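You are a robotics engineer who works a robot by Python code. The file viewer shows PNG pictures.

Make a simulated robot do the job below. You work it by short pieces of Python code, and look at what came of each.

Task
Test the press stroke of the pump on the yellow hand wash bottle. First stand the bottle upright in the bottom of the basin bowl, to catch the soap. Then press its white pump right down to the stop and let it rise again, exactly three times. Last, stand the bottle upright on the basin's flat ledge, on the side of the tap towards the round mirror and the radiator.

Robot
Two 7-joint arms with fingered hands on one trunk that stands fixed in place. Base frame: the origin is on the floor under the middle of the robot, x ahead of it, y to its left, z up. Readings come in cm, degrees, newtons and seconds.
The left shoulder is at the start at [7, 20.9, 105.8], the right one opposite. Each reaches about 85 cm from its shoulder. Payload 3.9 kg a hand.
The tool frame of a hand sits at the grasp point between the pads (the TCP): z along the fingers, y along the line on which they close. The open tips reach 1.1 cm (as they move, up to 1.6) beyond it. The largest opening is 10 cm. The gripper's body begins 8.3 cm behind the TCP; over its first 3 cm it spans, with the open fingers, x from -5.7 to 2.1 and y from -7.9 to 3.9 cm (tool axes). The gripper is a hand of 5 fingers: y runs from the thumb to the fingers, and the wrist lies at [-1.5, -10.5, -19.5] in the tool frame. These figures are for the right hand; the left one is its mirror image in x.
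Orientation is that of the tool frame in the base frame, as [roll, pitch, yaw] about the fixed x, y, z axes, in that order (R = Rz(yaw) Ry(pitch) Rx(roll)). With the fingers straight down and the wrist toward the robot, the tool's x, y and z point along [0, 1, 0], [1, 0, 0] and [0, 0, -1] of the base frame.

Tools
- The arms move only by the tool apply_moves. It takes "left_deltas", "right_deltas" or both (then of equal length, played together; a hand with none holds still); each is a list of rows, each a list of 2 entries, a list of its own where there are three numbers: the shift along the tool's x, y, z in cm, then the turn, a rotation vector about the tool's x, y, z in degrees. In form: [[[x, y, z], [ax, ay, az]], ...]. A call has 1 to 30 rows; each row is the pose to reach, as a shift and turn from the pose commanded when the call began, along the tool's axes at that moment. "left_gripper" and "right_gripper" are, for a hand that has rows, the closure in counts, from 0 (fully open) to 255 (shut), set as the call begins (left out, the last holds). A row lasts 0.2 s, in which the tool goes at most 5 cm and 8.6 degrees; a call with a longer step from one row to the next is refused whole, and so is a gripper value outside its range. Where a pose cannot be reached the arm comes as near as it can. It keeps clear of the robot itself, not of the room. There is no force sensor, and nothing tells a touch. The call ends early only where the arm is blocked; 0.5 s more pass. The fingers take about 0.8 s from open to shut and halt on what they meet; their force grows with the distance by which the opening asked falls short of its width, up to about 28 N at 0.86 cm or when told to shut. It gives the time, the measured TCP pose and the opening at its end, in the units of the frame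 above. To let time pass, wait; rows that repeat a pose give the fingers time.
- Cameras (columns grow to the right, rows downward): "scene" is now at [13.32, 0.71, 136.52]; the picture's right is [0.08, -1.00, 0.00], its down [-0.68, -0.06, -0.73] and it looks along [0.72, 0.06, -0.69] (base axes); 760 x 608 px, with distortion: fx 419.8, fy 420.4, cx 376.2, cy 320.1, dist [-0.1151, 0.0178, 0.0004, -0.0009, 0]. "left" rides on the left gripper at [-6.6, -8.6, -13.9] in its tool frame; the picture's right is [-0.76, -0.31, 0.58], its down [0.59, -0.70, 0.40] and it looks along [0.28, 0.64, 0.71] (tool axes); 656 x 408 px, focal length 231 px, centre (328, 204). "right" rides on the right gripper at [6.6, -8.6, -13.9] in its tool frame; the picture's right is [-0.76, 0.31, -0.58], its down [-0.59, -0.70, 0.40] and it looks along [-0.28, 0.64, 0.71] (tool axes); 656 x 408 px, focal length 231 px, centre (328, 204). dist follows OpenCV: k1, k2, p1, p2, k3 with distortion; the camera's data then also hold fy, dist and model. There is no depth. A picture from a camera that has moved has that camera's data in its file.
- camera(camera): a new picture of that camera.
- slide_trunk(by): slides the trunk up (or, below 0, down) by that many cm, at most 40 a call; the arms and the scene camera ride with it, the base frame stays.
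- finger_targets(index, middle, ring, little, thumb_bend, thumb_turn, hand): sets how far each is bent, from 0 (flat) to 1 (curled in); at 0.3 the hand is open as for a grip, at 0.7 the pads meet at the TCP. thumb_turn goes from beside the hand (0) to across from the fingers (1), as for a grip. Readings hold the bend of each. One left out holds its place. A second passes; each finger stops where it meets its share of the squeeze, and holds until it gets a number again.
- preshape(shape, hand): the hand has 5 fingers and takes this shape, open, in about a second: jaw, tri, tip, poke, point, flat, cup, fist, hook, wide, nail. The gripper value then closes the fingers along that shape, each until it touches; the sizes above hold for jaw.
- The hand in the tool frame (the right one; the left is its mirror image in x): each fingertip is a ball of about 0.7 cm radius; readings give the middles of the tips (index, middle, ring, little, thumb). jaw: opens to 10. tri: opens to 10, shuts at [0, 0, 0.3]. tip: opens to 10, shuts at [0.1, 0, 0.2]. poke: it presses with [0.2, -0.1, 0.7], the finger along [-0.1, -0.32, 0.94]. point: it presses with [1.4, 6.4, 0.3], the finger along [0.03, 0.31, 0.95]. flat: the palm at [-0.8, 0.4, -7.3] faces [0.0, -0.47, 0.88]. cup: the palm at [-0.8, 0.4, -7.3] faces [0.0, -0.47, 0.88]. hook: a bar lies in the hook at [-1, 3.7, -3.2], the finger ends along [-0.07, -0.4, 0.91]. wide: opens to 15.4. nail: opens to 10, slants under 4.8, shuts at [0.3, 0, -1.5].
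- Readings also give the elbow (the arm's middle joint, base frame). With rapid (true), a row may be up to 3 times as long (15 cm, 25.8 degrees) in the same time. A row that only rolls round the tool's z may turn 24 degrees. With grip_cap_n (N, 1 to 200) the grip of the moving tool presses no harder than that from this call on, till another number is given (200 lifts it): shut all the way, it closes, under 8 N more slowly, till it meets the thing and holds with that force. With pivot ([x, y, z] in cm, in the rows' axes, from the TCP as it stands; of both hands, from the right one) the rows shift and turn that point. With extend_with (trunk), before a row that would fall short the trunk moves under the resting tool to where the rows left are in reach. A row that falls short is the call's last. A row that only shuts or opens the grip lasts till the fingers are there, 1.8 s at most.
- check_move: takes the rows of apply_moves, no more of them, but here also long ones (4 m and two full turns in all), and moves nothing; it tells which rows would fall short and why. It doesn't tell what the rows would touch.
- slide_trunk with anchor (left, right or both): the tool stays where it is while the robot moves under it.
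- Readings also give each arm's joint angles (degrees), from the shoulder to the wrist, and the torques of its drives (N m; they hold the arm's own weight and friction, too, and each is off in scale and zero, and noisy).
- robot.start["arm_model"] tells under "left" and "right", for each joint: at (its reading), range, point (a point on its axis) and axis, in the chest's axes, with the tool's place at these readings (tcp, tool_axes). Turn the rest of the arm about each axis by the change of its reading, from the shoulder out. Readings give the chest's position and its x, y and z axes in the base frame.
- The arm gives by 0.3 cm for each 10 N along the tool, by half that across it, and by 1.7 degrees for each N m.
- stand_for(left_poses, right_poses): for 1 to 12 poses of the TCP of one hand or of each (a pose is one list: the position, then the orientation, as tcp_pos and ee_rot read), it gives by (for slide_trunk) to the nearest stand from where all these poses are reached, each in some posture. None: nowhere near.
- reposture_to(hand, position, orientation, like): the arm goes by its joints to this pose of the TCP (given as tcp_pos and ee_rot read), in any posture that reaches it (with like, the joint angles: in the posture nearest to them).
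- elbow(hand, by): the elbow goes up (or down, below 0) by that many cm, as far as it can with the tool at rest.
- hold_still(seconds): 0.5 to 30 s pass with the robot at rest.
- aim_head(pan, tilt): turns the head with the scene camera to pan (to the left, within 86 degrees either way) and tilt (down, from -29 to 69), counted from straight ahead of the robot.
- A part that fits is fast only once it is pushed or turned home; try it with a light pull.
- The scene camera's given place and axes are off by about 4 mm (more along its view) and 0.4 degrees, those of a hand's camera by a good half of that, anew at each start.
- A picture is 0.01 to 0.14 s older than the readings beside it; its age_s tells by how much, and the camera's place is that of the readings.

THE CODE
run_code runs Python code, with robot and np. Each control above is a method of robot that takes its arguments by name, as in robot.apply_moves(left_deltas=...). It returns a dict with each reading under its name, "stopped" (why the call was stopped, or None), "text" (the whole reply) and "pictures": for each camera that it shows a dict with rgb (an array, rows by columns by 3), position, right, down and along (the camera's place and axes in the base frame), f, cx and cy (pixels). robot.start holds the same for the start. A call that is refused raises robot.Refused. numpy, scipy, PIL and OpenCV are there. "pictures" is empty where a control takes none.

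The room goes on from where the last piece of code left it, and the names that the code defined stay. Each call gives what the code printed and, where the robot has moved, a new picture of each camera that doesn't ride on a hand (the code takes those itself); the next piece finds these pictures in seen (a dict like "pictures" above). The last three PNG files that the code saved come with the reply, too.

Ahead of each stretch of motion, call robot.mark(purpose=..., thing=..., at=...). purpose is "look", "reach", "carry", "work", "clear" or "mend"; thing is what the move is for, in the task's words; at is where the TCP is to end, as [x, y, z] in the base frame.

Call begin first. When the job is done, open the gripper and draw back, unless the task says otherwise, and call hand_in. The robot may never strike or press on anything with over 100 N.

Request:
begin()

```text
The code runs in /workdir/runs/start0.
time: 0.0
left_tcp_pos: [42.13, 26.79, 117.48]
left_ee_rot: [180.0, 0.0, 100.4]
left_width: 10.0
left_shape: jaw
left_bend: [0.3, 0.3, 0.3, 0.3, 0.3, 0.98]
left_fingertips: [[-0.61, 5.46, 0.01], [1.13, 5.72, 0.42], [2.86, 5.84, -0.01], [4.29, 5.3, -2.03], [0.03, -5.73, 0.34]]
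left_joint angles: [169.6, 66.8, 58.4, 112.1, -36.7, -118.7, 89.3]
left_joint torques: [7.05, -7.45, 6.15, -3.71, -0.59, 0.07, 0.01]
left_elbow: [10.84, 46.28, 118.76]
right_tcp_pos: [41.45, -11.98, 111.23]
right_ee_rot: [-179.9, -0.2, 100.2]
right_width: 9.99
right_shape: jaw
right_bend: [0.3, 0.3, 0.3, 0.3, 0.3, 0.98]
right_fingertips: [[0.59, 5.51, 0.01], [-1.12, 5.68, 0.42], [-2.88, 5.7, -0.01], [-4.33, 5.37, -2.07], [-0.03, -5.8, 0.31]]
right_joint angles: [144.9, 59.0, 80.0, 122.8, 72.4, 101.5, -156.9]
right_joint torques: [7.57, -4.82, 6.14, -5.0, -0.76, -0.52, 0.14]
right_elbow: [17.61, -44.04, 119.57]
trunk travel left (down, up): [-70.0, 14.0]
chest position: [-0.06, 0.02, 105.92]
chest axes: [[1.0, 0.0, 0.0], [0.0, 1.0, 0.0], [0.0, 0.0, 1.0]]
head pan, tilt: [4.9, 43.4]
at 0 s; pictures: scene
```

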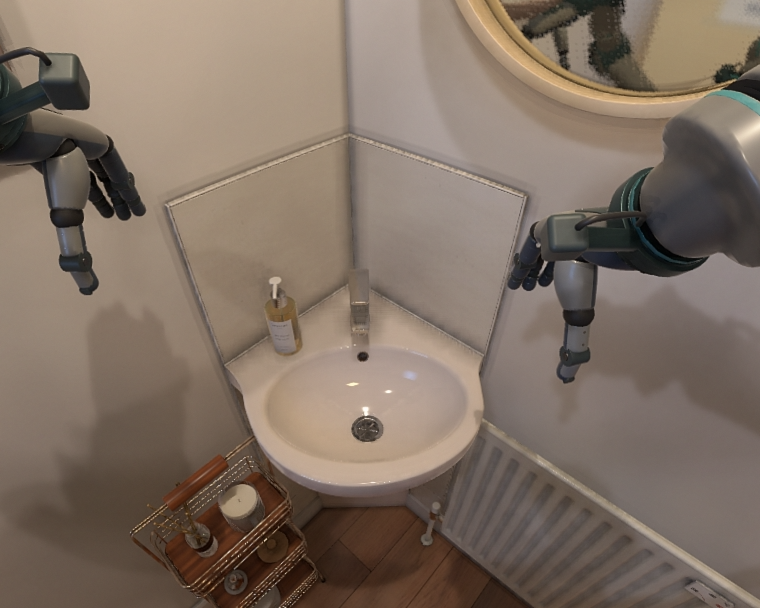

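```python
from PIL import Image
import cv2, json
print(robot.start.keys())
print(json.dumps(robot.start['arm_model'],default=str))
P0={}
for c in ['scene','left','right']:
    r=robot.camera(camera=c)
    p=r['pictures'][c]; P0[c]=p
    print(c,{k:v for k,v in p.items() if k!='rgb'})
im=Image.fromarray(P0['scene']['rgb'])
im.crop((200,230,520,520)).resize((1280,1160),Image.LANCZOS).save('s.png')
for c in ['left','right']:
    Image.fromarray(P0[c]['rgb']).resize((1312,816),Image.LANCZOS).save(c+'.png')
```

```text
dict_keys(['stopped', 'text', 'time', 'left_tcp_pos', 'left_ee_rot', 'left_width', 'left_shape', 'left_bend', 'left_fingertips', 'left_joint angles', 'left_joint torques', 'left_elbow', 'right_tcp_pos', 'right_ee_rot', 'right_width', 'right_shape', 'right_bend', 'right_fingertips', 'right_joint angles', 'right_joint torques', 'right_elbow', 'trunk travel left (down, up)', 'chest position', 'chest axes', 'head pan, tilt', 'pictures', 'arm_model'])
{"left": {"at": [169.6, 66.77, 58.42, 112.11, -36.66, -118.73, 89.28], "range": [[-66.0, 170.0], [-23.0, 147.0], [-147.0, 147.0], [2.0, 144.0], [-164.0, 164.0], [-164.0, 164.0], [-172.0, 172.0]], "point": [[7.0, 13.95, 0.0], [7.0, 20.87, 0.0], [7.61, 28.82, 3.35], [11.0, 46.35, 13.18], [18.19, 41.42, 20.18], [31.51, 26.37, 31.17], [34.77, 26.96, 26.77]], "axis": [[0.0, -1.0, 0.0], [-0.9836, 0.0, 0.1806], [-0.0712, -0.9189, -0.3879], [0.751, 0.2065, -0.6271], [-0.5813, 0.6572, -0.4798], [-0.9743, -0.1896, -0.1216], [-0.592, -0.1084, 0.7987]], "slides": [false, false, false, false, false, false, false], "tcp": [42.13, 26.79, 11.67], "tool_axes": [[-0.1802, 0.9836, -0.0001], [0.9836, 0.1802, 0.0], [0.0, -0.0001, -1.0]]}, "right": {"at": [144.87, 59.04, 80.01, 122.82, 72.44, 101.53, -156.88], "range": [[-66.0, 170.0], [-23.0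, 147.0], [-147.0, 147.0], [2.0, 144.0], [-164.0, 164.0], [-164.0, 164.0], [-172.0, 172.0]], "point": [[7.0, -13.95, 0.0], [7.0, -20.88, 0.0], [9.56, -28.29, 3.64], [17.39, -44.08, 13.88], [23.1, -35.8, 18.77], [31.51, -15.41, 24.93], [34.76, -14.8, 20.53]], "axis": [[0.0, -1.0, 0.0], [0.8179, 0.0, -0.5754], [0.296, -0.8576, 0.4207], [-0.7199, 0.0892, 0.6883], [0.3672, 0.8905, 0.2686], [-0.1145, 0.7904, -0.6018], [0.5911, 0.11, -0.7991]], "slides": [false, false, false, false, false, false, false], "tcp": [41.56, -11.99, 5.43], "tool_axes": [[-0.1792, 0.9838, 0.0029], [0.9838, 0.1792, -0.0007], [-0.0012, 0.0027, -1.0]]}}
scene {'position': array([ 13.32,   0.71, 136.52]), 'right': array([ 0.0846, -0.9964,  0.    ]), 'down': array([-0.6844, -0.0581, -0.7268]), 'along': array([ 0.7242,  0.0615, -0.6868]), 'f': 419.8, 'cx': 376.2, 'cy': 320.1, 'fy': 420.4, 'dist': array([-0.1151,  0.0178,  0.0004, -0.0009,  0.    ]), 'model': 'radial', 'age_s': 0.037}
left {'position': array([ 34.98,  18.67, 131.3 ]), 'right': array([-0.1646, -0.8004, -0.5764]), 'down': array([-0.7985,  0.4512, -0.3985]), 'along': array([ 0.5791,  0.3946, -0.7134]), 'f': 231.2, 'cx': 328.0, 'cy': 204.0, 'age_s': 0.038}
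right {'position': array([ 31.95,  -7.03, 125.17]), 'right': array([ 0.4378, -0.6913,  0.575 ]), 'down': array([-0.5872, -0.704 , -0.3993]), 'along': array([ 0.6808, -0.1628, -0.7142]), 'f': 231.2, 'cx': 328.0, 'cy': 204.0, 'age_s': 0.051}
at 0 s; pictures: s.png, left.png, right.png
```

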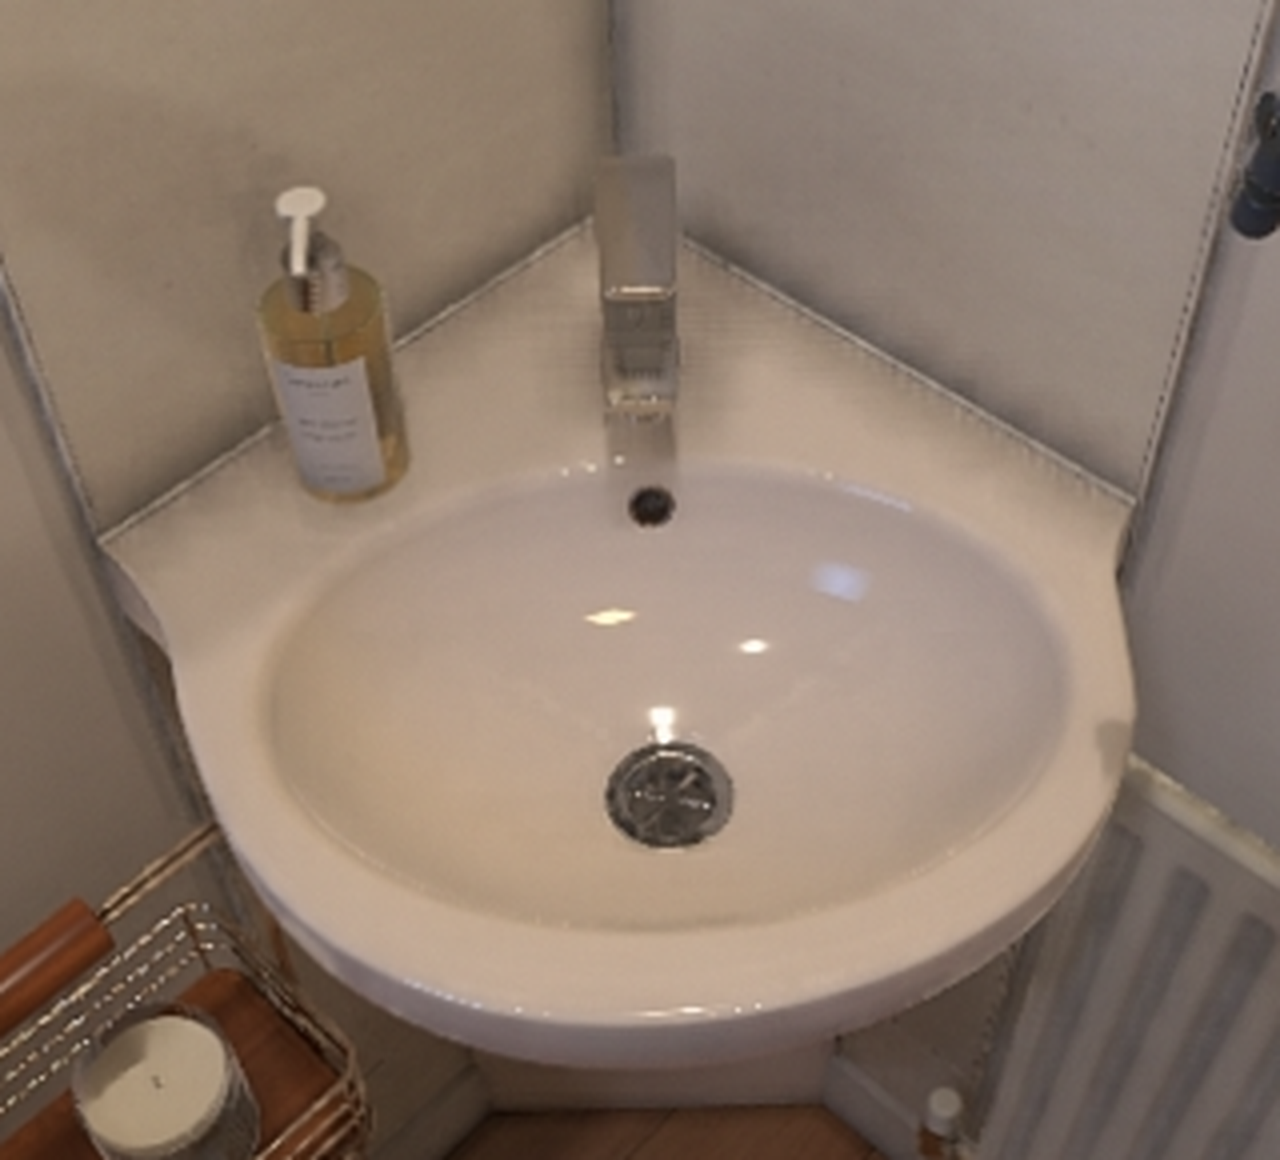

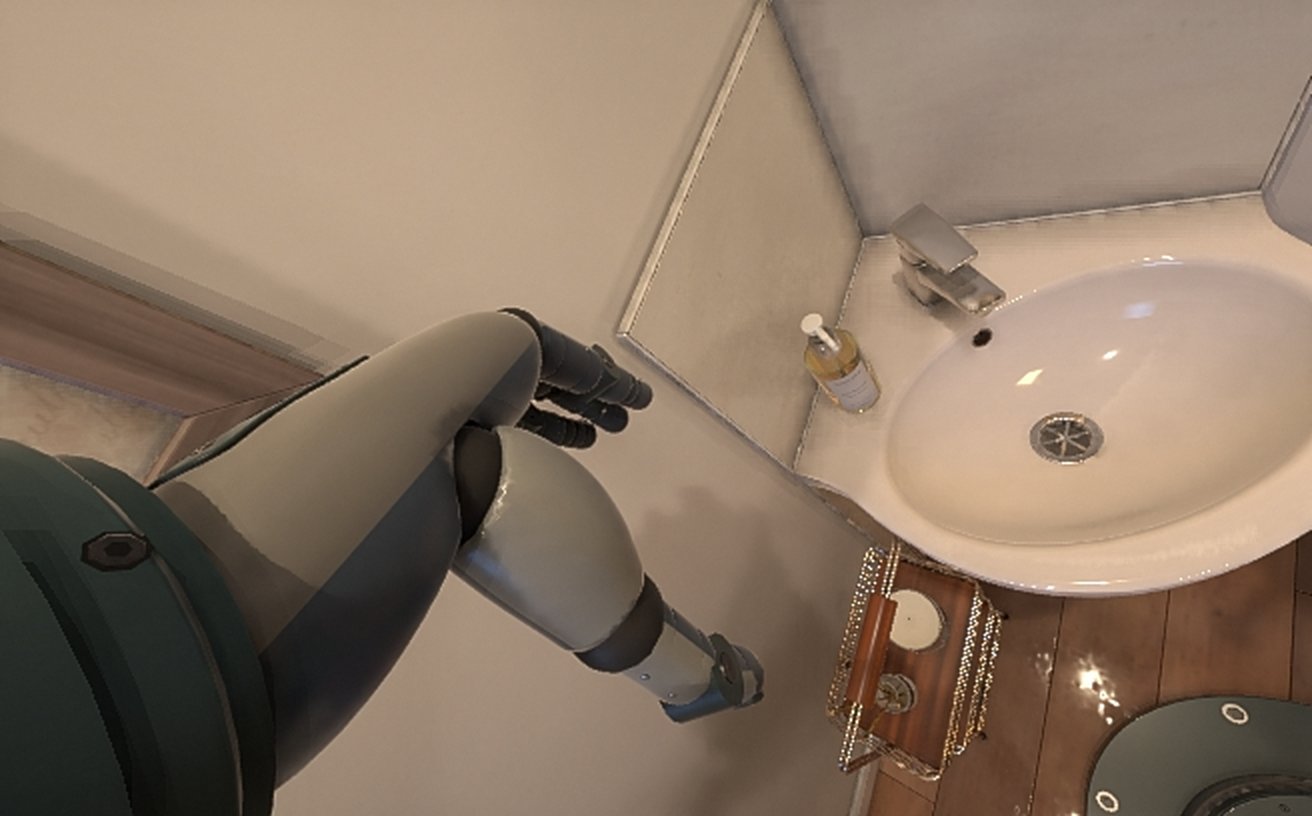

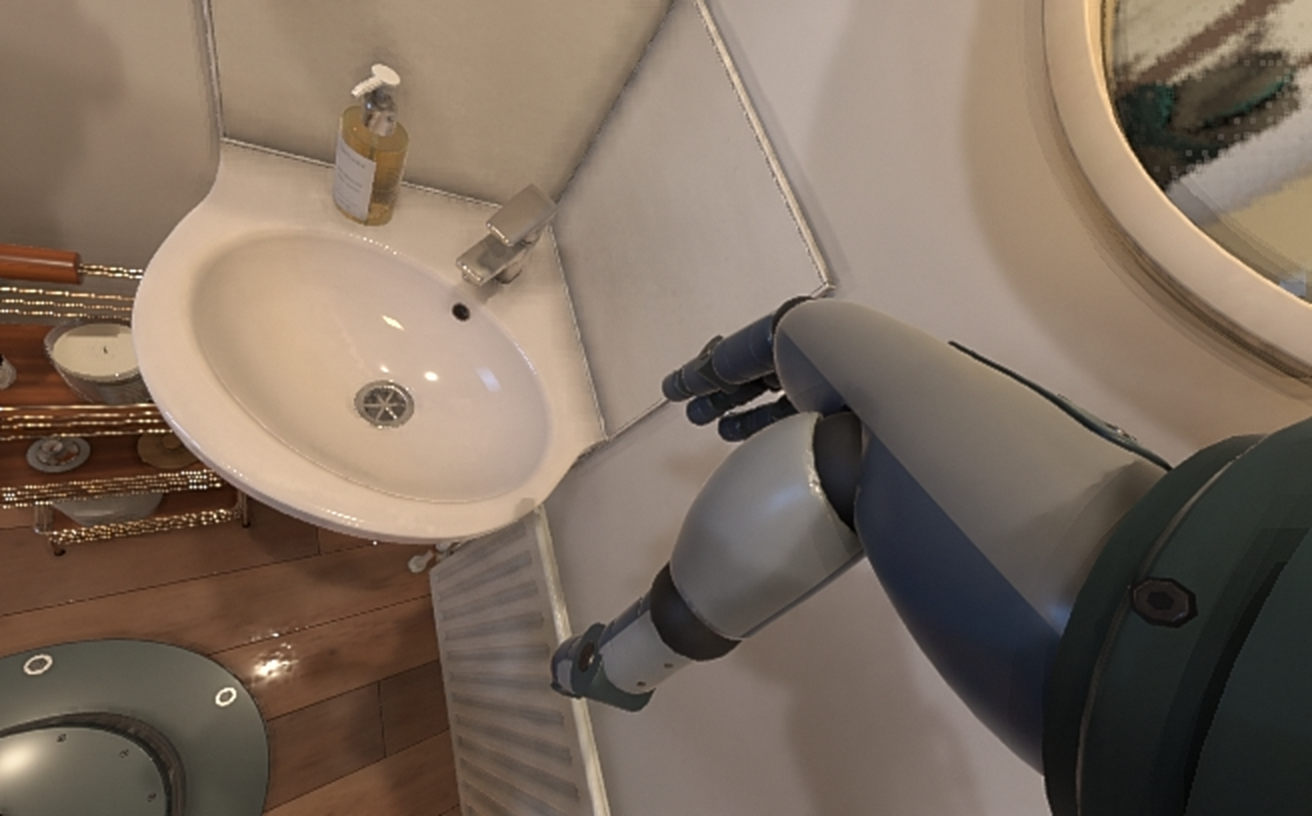

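```python
from PIL import ImageDraw
from scipy.spatial.transform import Rotation as Rot
from scipy.optimize import least_squares
def ray(p,u,v):
    if 'dist' in p:
        K=np.array([[p['f'],0,p['cx']],[0,p['fy'],p['cy']],[0,0,1]])
        x,y=cv2.undistortPointsIter(np.array([[[u,v]]],float),K,np.array(p['dist'],float),None,None,(3,100,1e-9))[0,0]
    else:
        x,y=(u-p['cx'])/p['f'],(v-p['cy'])/p['f']
    d=np.array(p['along'])+x*np.array(p['right'])+y*np.array(p['down'])
    return np.array(p['position'],float),d/np.linalg.norm(d)
def proj(p,X):
    X=np.atleast_2d(X)-p['position']
    x=X@p['right'];y=X@p['down'];z=X@p['along']
    x=x/z;y=y/z
    if 'dist' in p:
        k1,k2,p1,p2,k3=p['dist'];r2=x*x+y*y;k=1+k1*r2+k2*r2*r2+k3*r2**3
        x,y=x*k+2*p1*x*y+p2*(r2+2*x*x),y*k+p1*(r2+2*y*y)+2*p2*x*y
    return np.stack([p['cx']+p['f']*x,p['cy']+p.get('fy',p['f'])*y],1)
def tri(obs):
    A=np.zeros((3,3));b=np.zeros(3)
    for p,u,v in obs:
        o,d=ray(p,u,v);M=np.eye(3)-np.outer(d,d);A+=M;b+=M@o
    X=np.linalg.solve(A,b)
    return X.round(2),[ (proj(p,X)[0]-[u,v]).round(1).tolist() for p,u,v in obs]
def onz(p,u,v,z):
    o,d=ray(p,u,v);return (o+d*(z-o[2])/d[2]).round(2)
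def crop(p,box,s,name=None,pts=None,step=10,gamma=1):
    x0,y0,x1,y1=box
    a=p['rgb']
    if gamma!=1: a=(255*(a/255.)**gamma).astype(np.uint8)
    im=Image.fromarray(a).crop(box).resize(((x1-x0)*s,(y1-y0)*s),Image.BICUBIC)
    d=ImageDraw.Draw(im)
    for x in range((x0//step+1)*step,x1,step):
        X=(x-x0+.5)*s;d.line([(X,0),(X,8)],fill=(0,255,0));d.text((X+2,8),str(x),fill=(0,255,0))
    for y in range((y0//step+1)*step,y1,step):
        Y=(y-y0+.5)*s;d.line([(0,Y),(8,Y)],fill=(0,255,0));d.text((10,Y-5),str(y),fill=(0,255,0))
    if pts is not None:
        for u,v in proj(p,np.array(pts)):
            X=(u-x0+.5)*s;Y=(v-y0+.5)*s;d.ellipse([X-1.5,Y-1.5,X+1.5,Y+1.5],fill=(255,0,0))
    if name: im.save(name)
    return im
crop(P0['scene'],(245,265,325,365),11,'a.png')
crop(P0['left'],(380,145,460,220),13,'b.png')
crop(P0['right'],(145,20,225,125),10,'c.png')
S,L,R_=P0['scene'],P0['left'],P0['right']
print('drain',tri([(S,367,428.3),(L,533,218.5),(R_,192,201.5)]))
print('overflow',tri([(S,362.5,356),(L,490.5,168.5),(R_,230,155.5)]))
print('pump',tri([(S,275,280),(L,405.5,161),(R_,192.3,37)]))
print('cornerL',tri([(S,224.5,365),(L,397,234.5),(R_,110.5,69)]))
print('cornerR',tri([(S,483.5,355),(L,631,95),(R_,303,219.5)]))
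print('tileL',tri([(S,166,204),(L,309.5,167)]))
print('tileR',tri([(S,527,194),(R_,415.5,143)]))
```

```text
drain (array([52.89,  5.47, 73.31]), [[1.2, -1.0], [-1.0, -0.3], [-1.5, 0.7]])
overflow (array([63.4 ,  7.28, 80.23]), [[0.9, -1.0], [-0.6, -0.2], [-1.2, 0.6]])
pump (array([62.71, 20.44, 97.13]), [[0.5, -1.1], [-0.4, -0.4], [-1.4, 1.0]])
cornerL (array([56.86, 29.94, 83.04]), [[1.5, -1.3], [-0.8, 0.2], [-1.6, 0.7]])
cornerR (array([ 62.9 , -13.93,  82.99]), [[1.6, -1.1], [-0.9, 0.3], [-1.2, 0.1]])
tileL (array([ 57.49,  30.75, 112.43]), [[0.0, -0.0], [0.0, -0.0]])
tileR (array([ 62.29, -14.09, 113.19]), [[1.6, -0.8], [-1.6, -0.4]])
at 0 s; pictures: a.png, b.png, c.png
```

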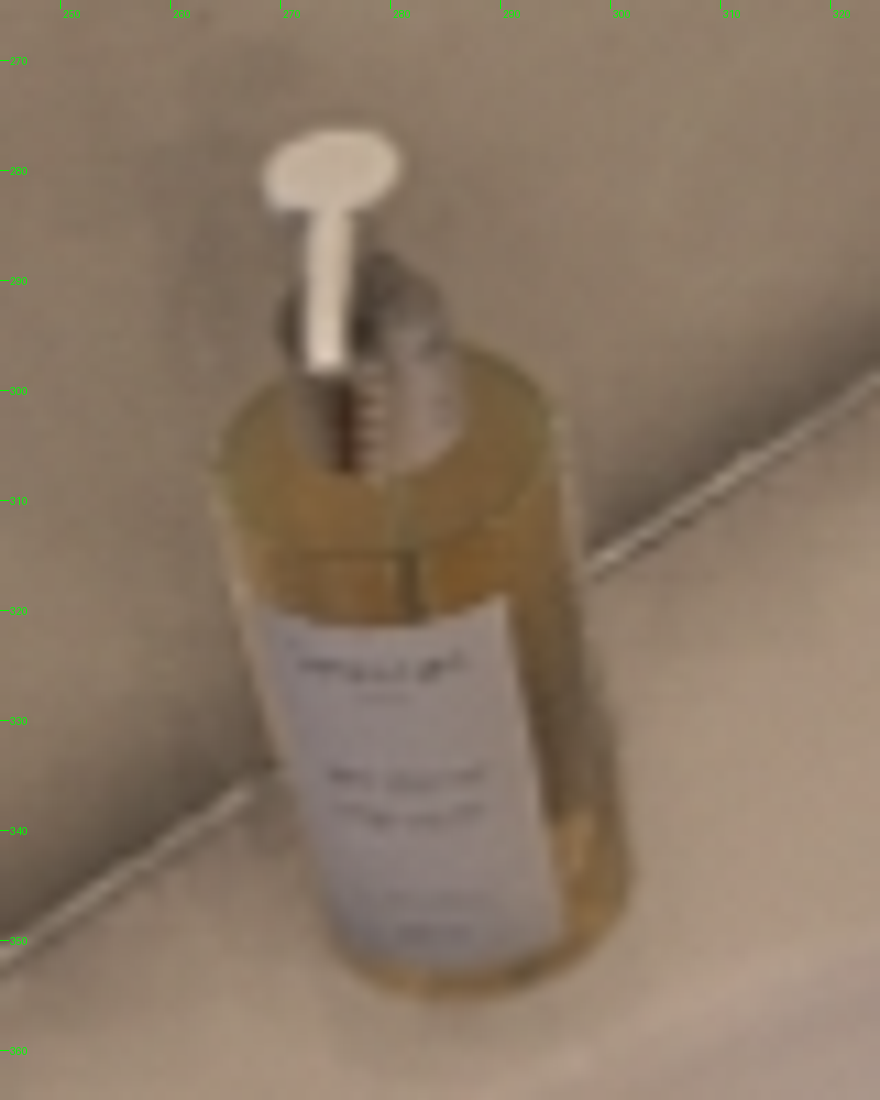

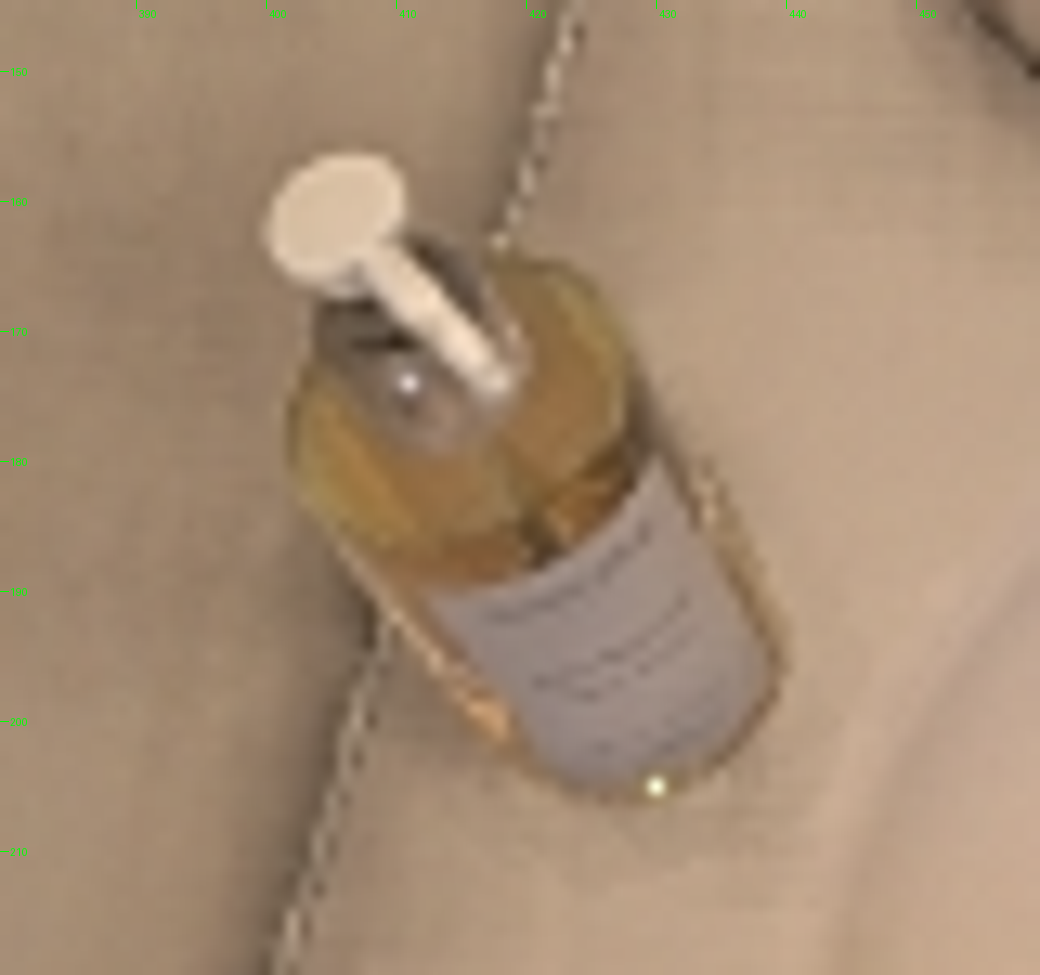

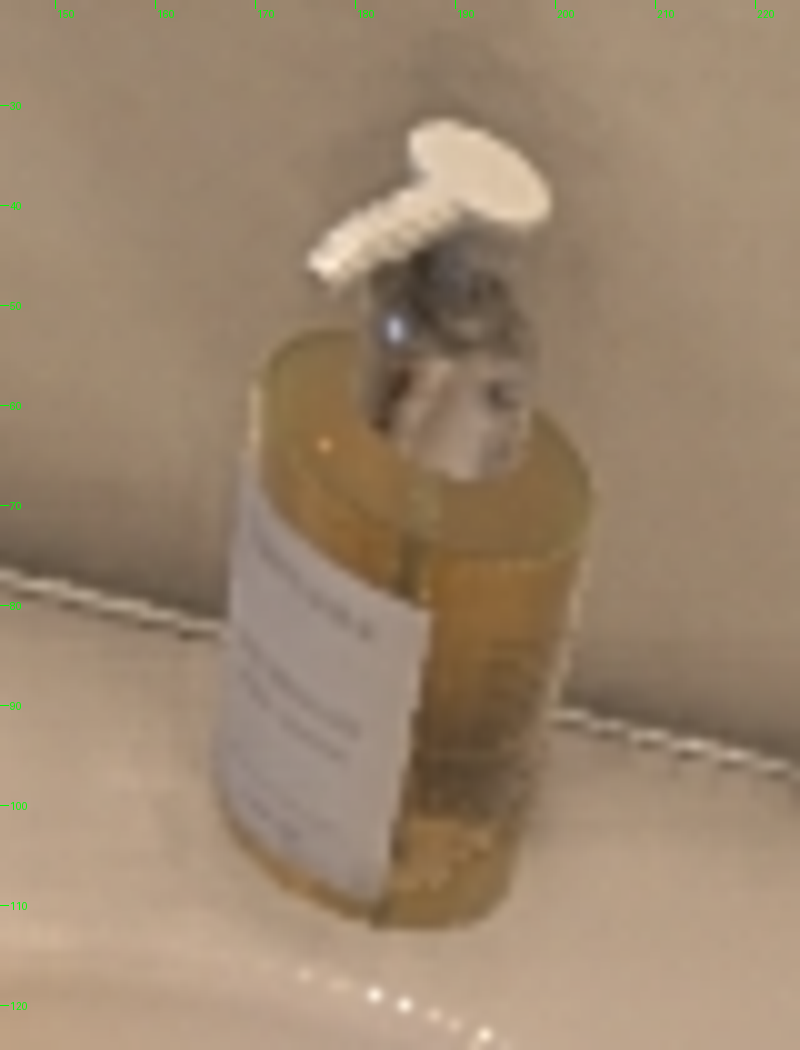

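```python
crop(S,(320,255,420,455),6,'a.png')
crop(L,(420,90,570,245),7,'b.png')
crop(R_,(165,80,315,230),7,'c.png')
```

```text
at 0 s; pictures: a.png, b.png, c.png
```

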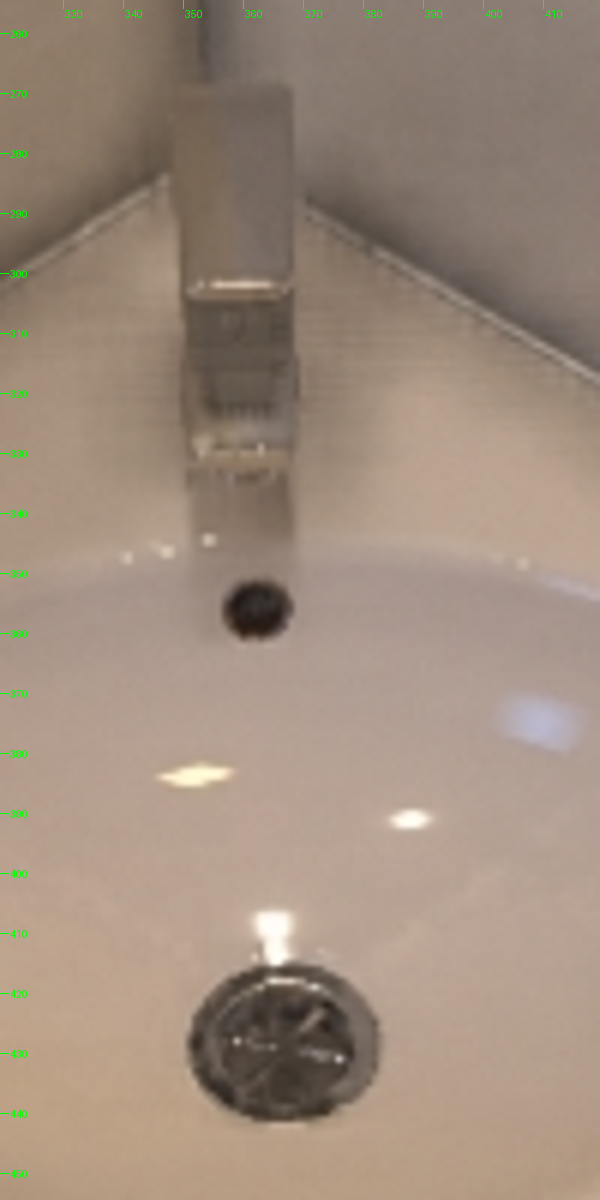

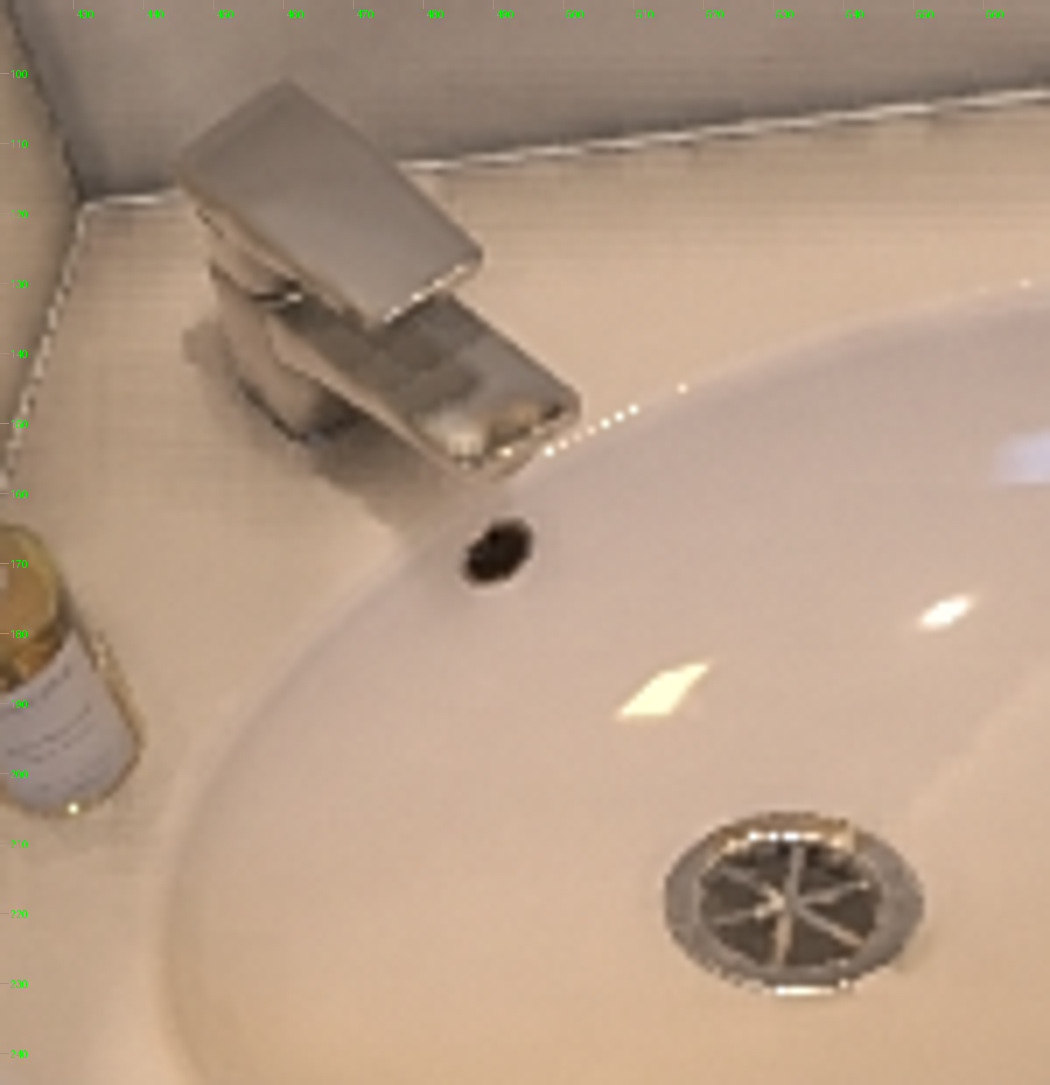

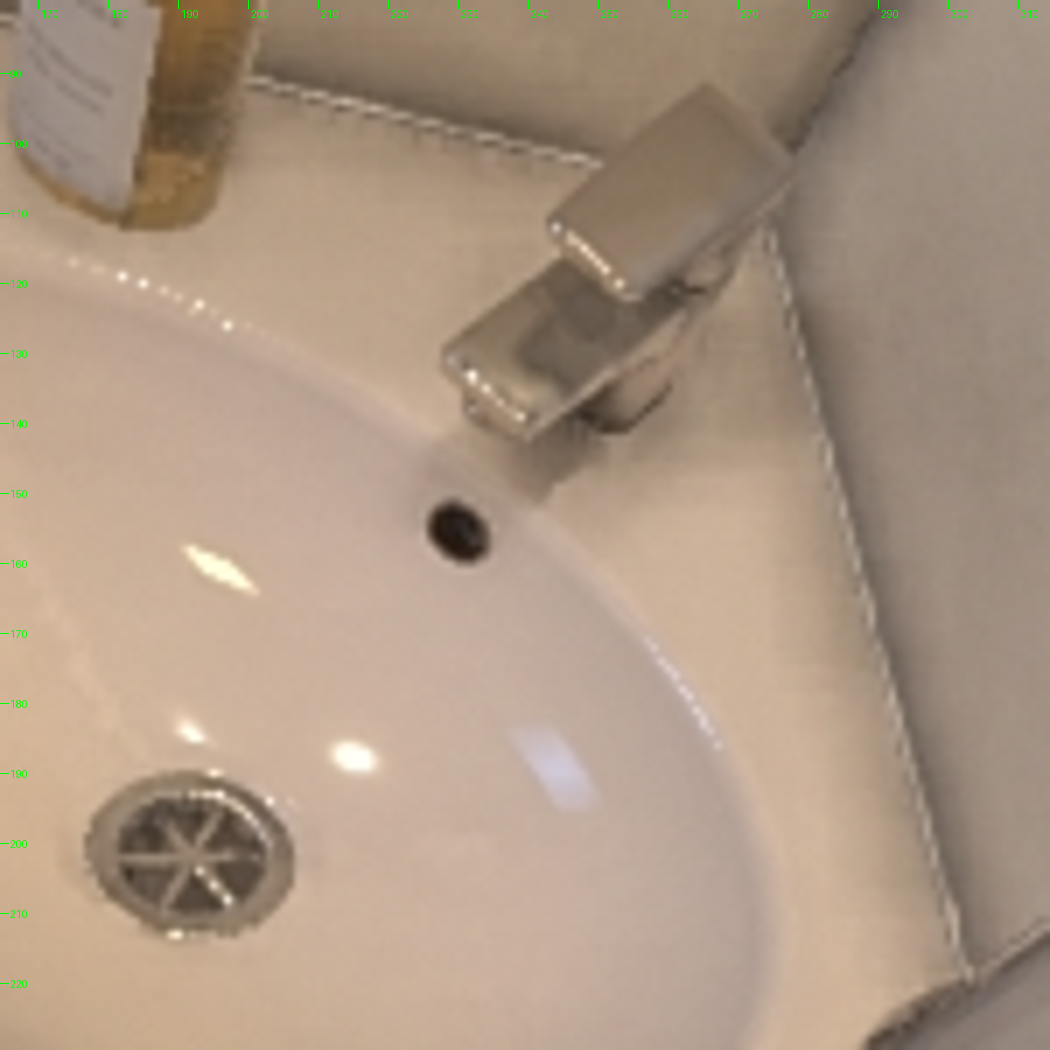

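```python
OBS={
'drain':[(0,367,428.2),(1,532.8,218.6),(2,191.6,201.6)],
'overflow':[(0,362.3,355.9),(1,490.8,168.4),(2,230,155.4)],
'pump':[(0,274.6,279.9),(1,405.4,161.0),(2,192.4,36.7)],
'nozzle':[(0,274.0,297),(1,417.3,173.8),(2,176.6,45.6)],
'labelTR':[(0,290.3,318.6),(1,430.2,179.3),(2,187.4,80.7)],
'cornerL':[(0,224.5,365),(1,397,234.5),(2,110.5,69)],
'cornerR':[(0,483.5,355),(1,631,95),(2,303,219.5)],
'tileL':[(0,166,204),(1,309.5,167)],
'tileR':[(0,527,194),(2,415.5,143)],
'levBL':[(0,348.5,268.7),(1,444,112.5),(2,265.5,91.5)],
'levBR':[(0,368,268.3),(1,460.5,100.7),(2,278,102.5)],
'levFL':[(0,350.5,303),(1,472.5,136),(2,242.5,111.5)],
'levFR':[(0,368,302.5),(1,488.5,126),(2,254,122.3)],
'spFL':[(0,351,331),(1,486,157),(2,227.7,131)],
'spFR':[(0,368.5,330.5),(1,502.3,147.5),(2,240,141.8)],
}
def adj(p,w):
    # w: shift (cam axes), rotvec deg (cam axes)
    q=dict(p);M=np.stack([p['right'],p['down'],p['along']],1)
    u,_,vt=np.linalg.svd(M);M=u@vt
    q['position']=p['position']+M@w[:3]
    M2=M@Rot.from_rotvec(np.radians(w[3:6])).as_matrix()
    q['right'],q['down'],q['along']=M2.T
    return q
cams=[S,L,R_];names=list(OBS)
X0=np.array([tri([(cams[c],u,v) for c,u,v in OBS[n]])[0] for n in names])
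sig=np.array([[.3,.3,.5,.3,.3,.3],[.17,.17,.25,.2,.2,.2],[.17,.17,.25,.2,.2,.2]])
def res(x):
    W=x[:18].reshape(3,6);X=x[18:].reshape(-1,3);cs=[adj(c,w) for c,w in zip(cams,W)]
    r=[(W/sig).ravel()]
    for i,n in enumerate(names):
        for c,u,v in OBS[n]: r.append((proj(cs[c],X[i])[0]-[u,v])/0.5)
    return np.concatenate(r)
o=least_squares(res,np.r_[np.zeros(18),X0.ravel()],loss='soft_l1')
W=o.x[:18].reshape(3,6);print(W.round(2));PT=dict(zip(names,o.x[18:].reshape(-1,3)))
for n in names: print(n,PT[n].round(2))
print(np.abs(res(o.x)[18:]).mean()*.5)
WC=dict(zip(['scene','left','right'],W))
Sa,La,Ra=[adj(c,w) for c,w in zip(cams,W)]
def circ(c,r,z,n=36): 
    t=np.linspace(0,2*np.pi,n,endpoint=False);return np.stack([c[0]+r*np.cos(t),c[1]+r*np.sin(t),z+0*t],1)
def bottle(c,z0):
    return np.vstack([circ(c,2.5,z0),circ(c,2.5,z0+9.5),circ(c,1.25,z0+11.5,18),circ(c,1,z0+14.1,18)])
pts=bottle(PT['pump'],83)
crop(Sa,(245,265,325,365),11,'a.png',pts)
crop(La,(380,145,460,220),13,'b.png',pts)
crop(Ra,(145,20,225,125),10,'c.png',pts)
```

```text
[[-0.08 -0.09 -0.15  0.12  0.24 -0.13]
 [-0.   -0.06 -0.05  0.06 -0.09  0.07]
 [-0.07  0.05  0.05 -0.02 -0.1  -0.14]]
drain [52.88  5.41 73.39]
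overflow [63.31  7.2  80.44]
pump [62.7  20.41 97.21]
nozzle [59.33 19.7  96.72]
labelTR [60.92 18.36 90.92]
cornerL [56.88 29.91 83.01]
cornerR [ 62.9  -13.98  83.09]
tileL [ 57.57  30.71 112.54]
tileR [ 65.31 -14.92 111.98]
levBL [71.72 10.28 93.27]
levBR [71.85  7.02 93.53]
levFL [63.99  8.97 92.31]
levFR [64.2   6.21 92.39]
spFL [61.09  8.59 88.8 ]
spFR [61.35  5.77 88.84]
0.15362294886183112
at 0 s; pictures: a.png, b.png, c.png
```

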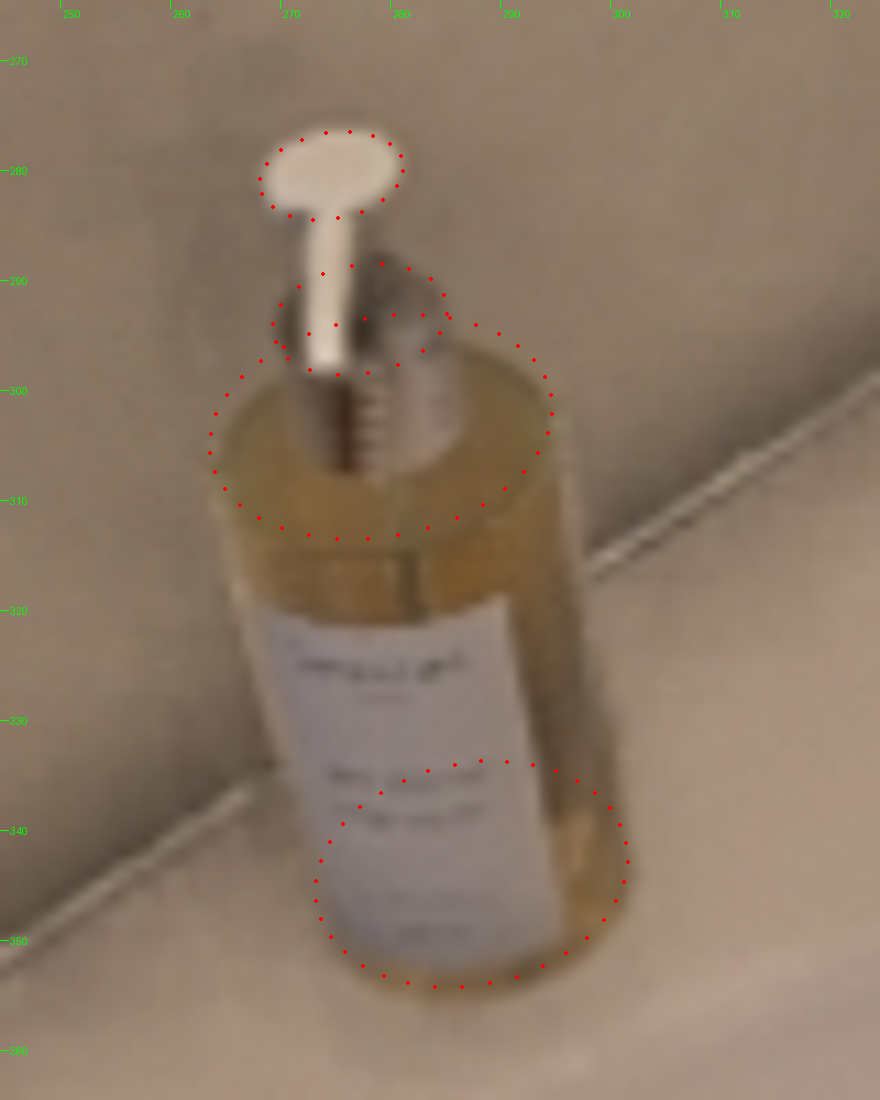

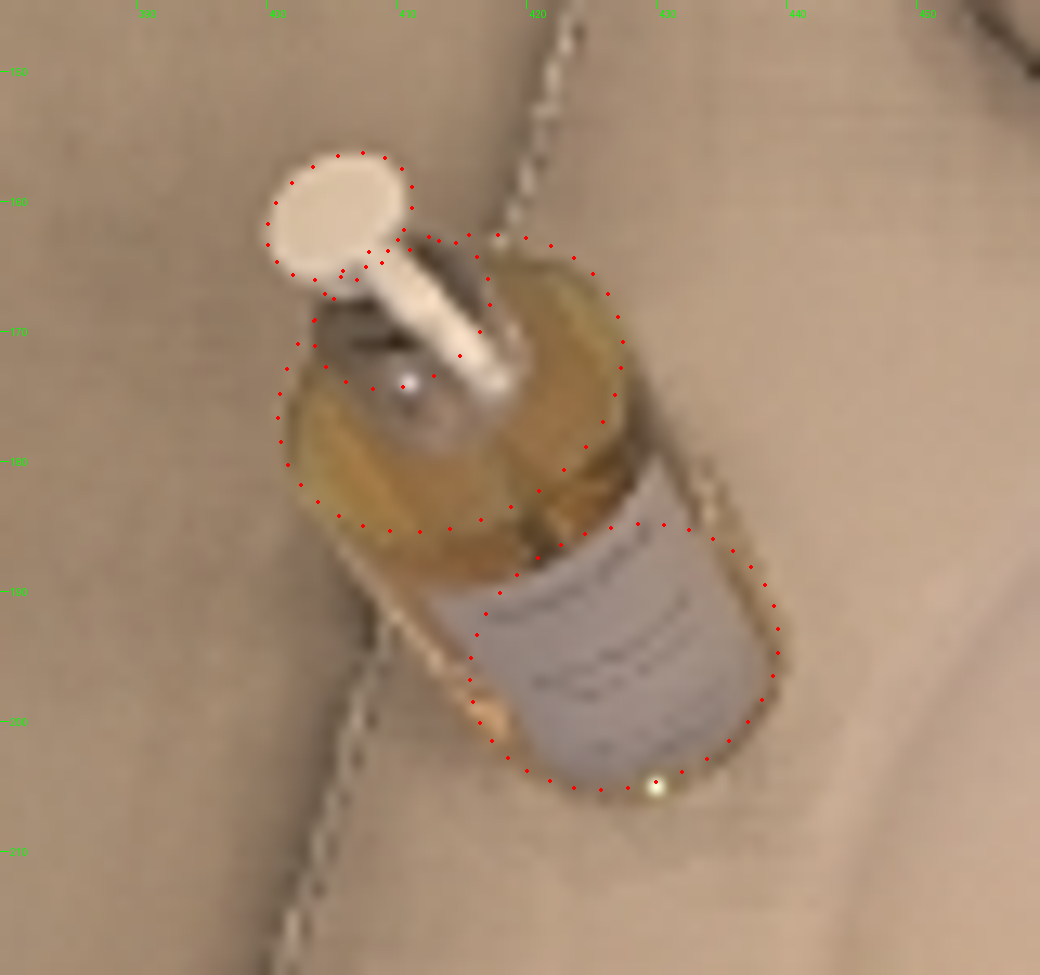

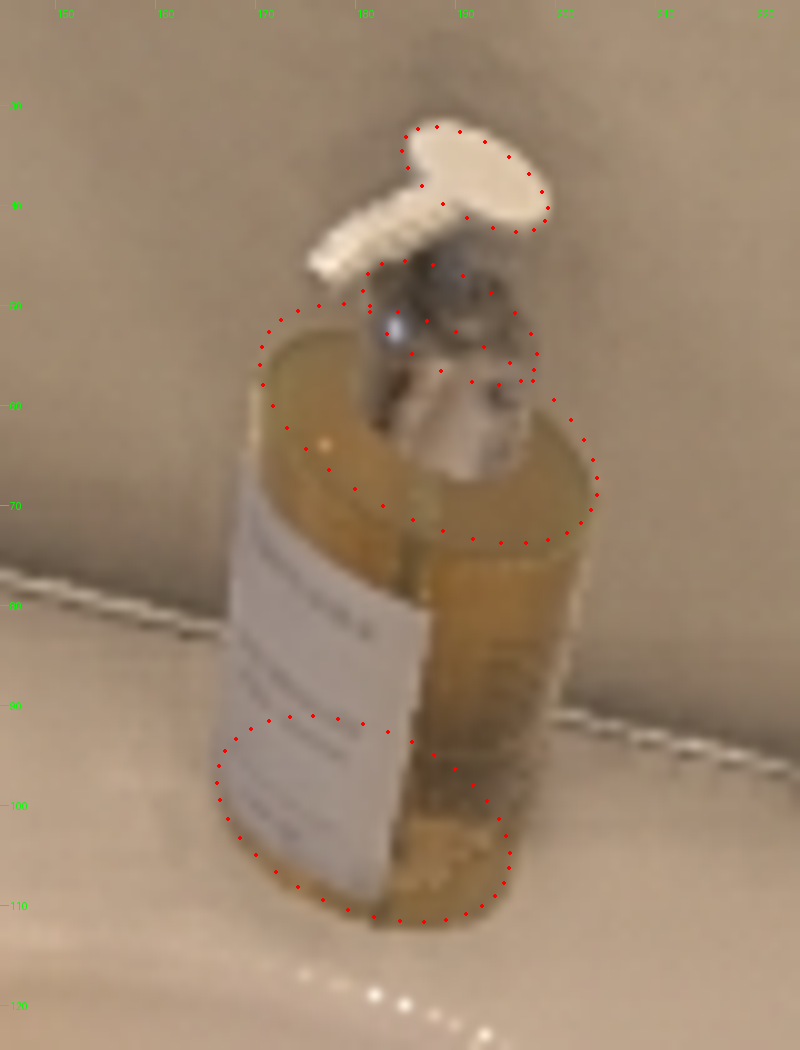

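```python
def ortho(p,z,xr,yr,s,grid=5):
    xs=np.arange(xr[1],xr[0],-1/s);ys=np.arange(yr[1],yr[0],-1/s)
    X,Y=np.meshgrid(xs,ys,indexing='ij')
    uv=proj(p,np.stack([X.ravel(),Y.ravel(),np.full(X.size,z)],1)).astype(np.float32)
    a=cv2.remap(p['rgb'],uv[:,0].reshape(X.shape),uv[:,1].reshape(X.shape),cv2.INTER_CUBIC)
    im=Image.fromarray(a);d=ImageDraw.Draw(im)
    for x in range(int(np.ceil(xr[0]/grid)*grid),int(xr[1])+1,grid):
        for y in range(int(np.ceil(yr[0]/grid)*grid),int(yr[1])+1,grid):
            u=(yr[1]-y)*s;v=(xr[1]-x)*s;d.line([(u-3,v),(u+3,v)],fill=(0,255,0));d.line([(u,v-3),(u,v+3)],fill=(0,255,0))
            d.text((u+2,2),str(y),fill=(0,255,0))
        d.text((2,v),str(x),fill=(0,255,0))
    return im
ortho(Sa,82.9,(30,86),(-22,36),18).save('a.png')
ortho(La,82.9,(30,86),(-22,36),18).save('b.png')
ims=[ortho(p,73.4,(46,60),(-2,12),32,2) for p in (Sa,La,Ra)]
Image.fromarray(np.hstack([np.array(i) for i in ims])).save('c.png')
```

```text
at 0 s; pictures: a.png, b.png, c.png
```

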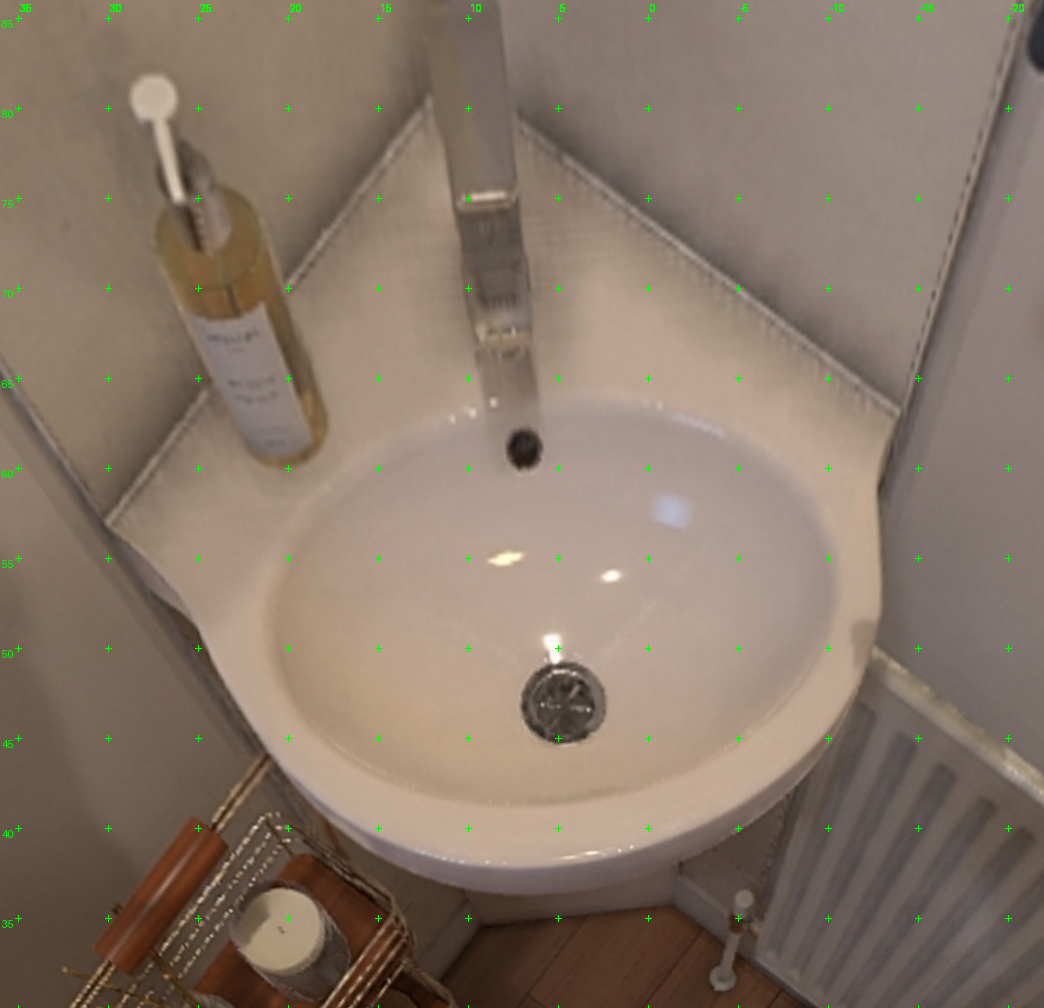

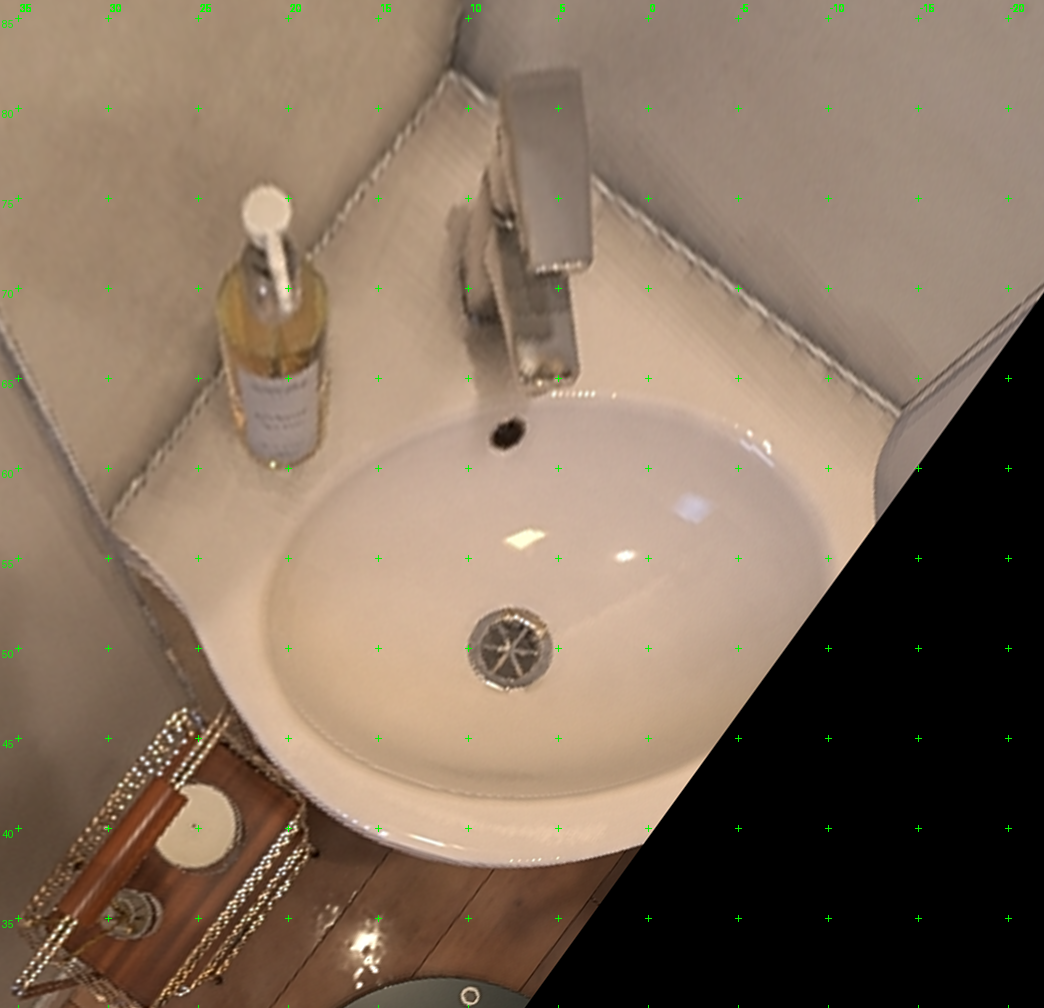

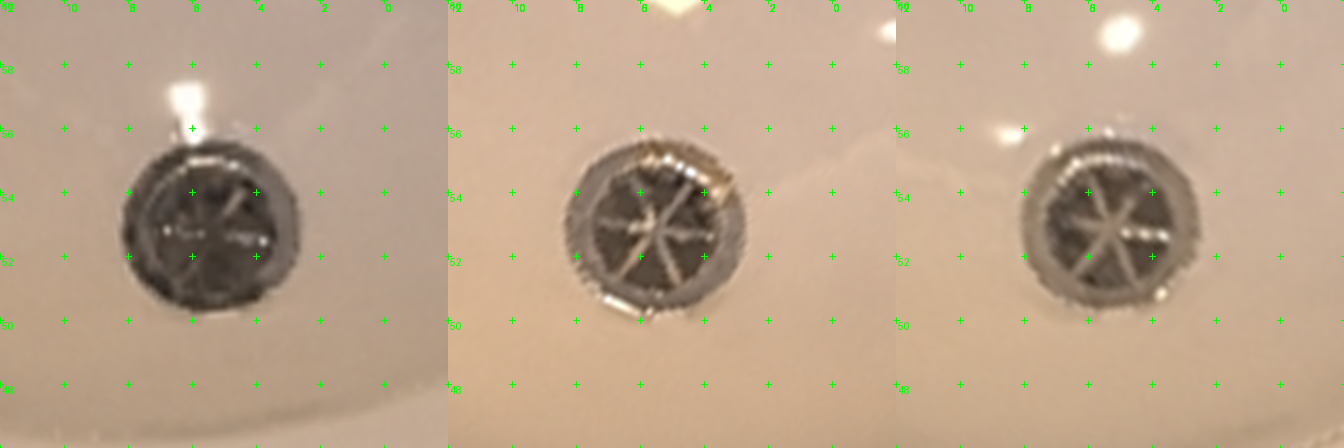

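```python
st=robot.start
def pose(r,h): return np.array(r[h+'_tcp_pos'],float),Rot.from_euler('xyz',r[h+'_ee_rot'],degrees=True).as_matrix()
def tipsw(r,h):
    p,Rm=pose(r,h);return p+np.array(r[h+'_fingertips'])@Rm.T
crop(Sa,(490,150,730,400),4,'a.png',tipsw(st,'right'),step=20,gamma=.6)
crop(Sa,(0,30,200,310),4,'b.png',tipsw(st,'left'),step=20,gamma=.6)
crop(Ra,(250,120,656,408),3,'c.png',tipsw(st,'right'),step=20,gamma=.7)
```

```text
at 0 s; pictures: a.png, b.png, c.png
```

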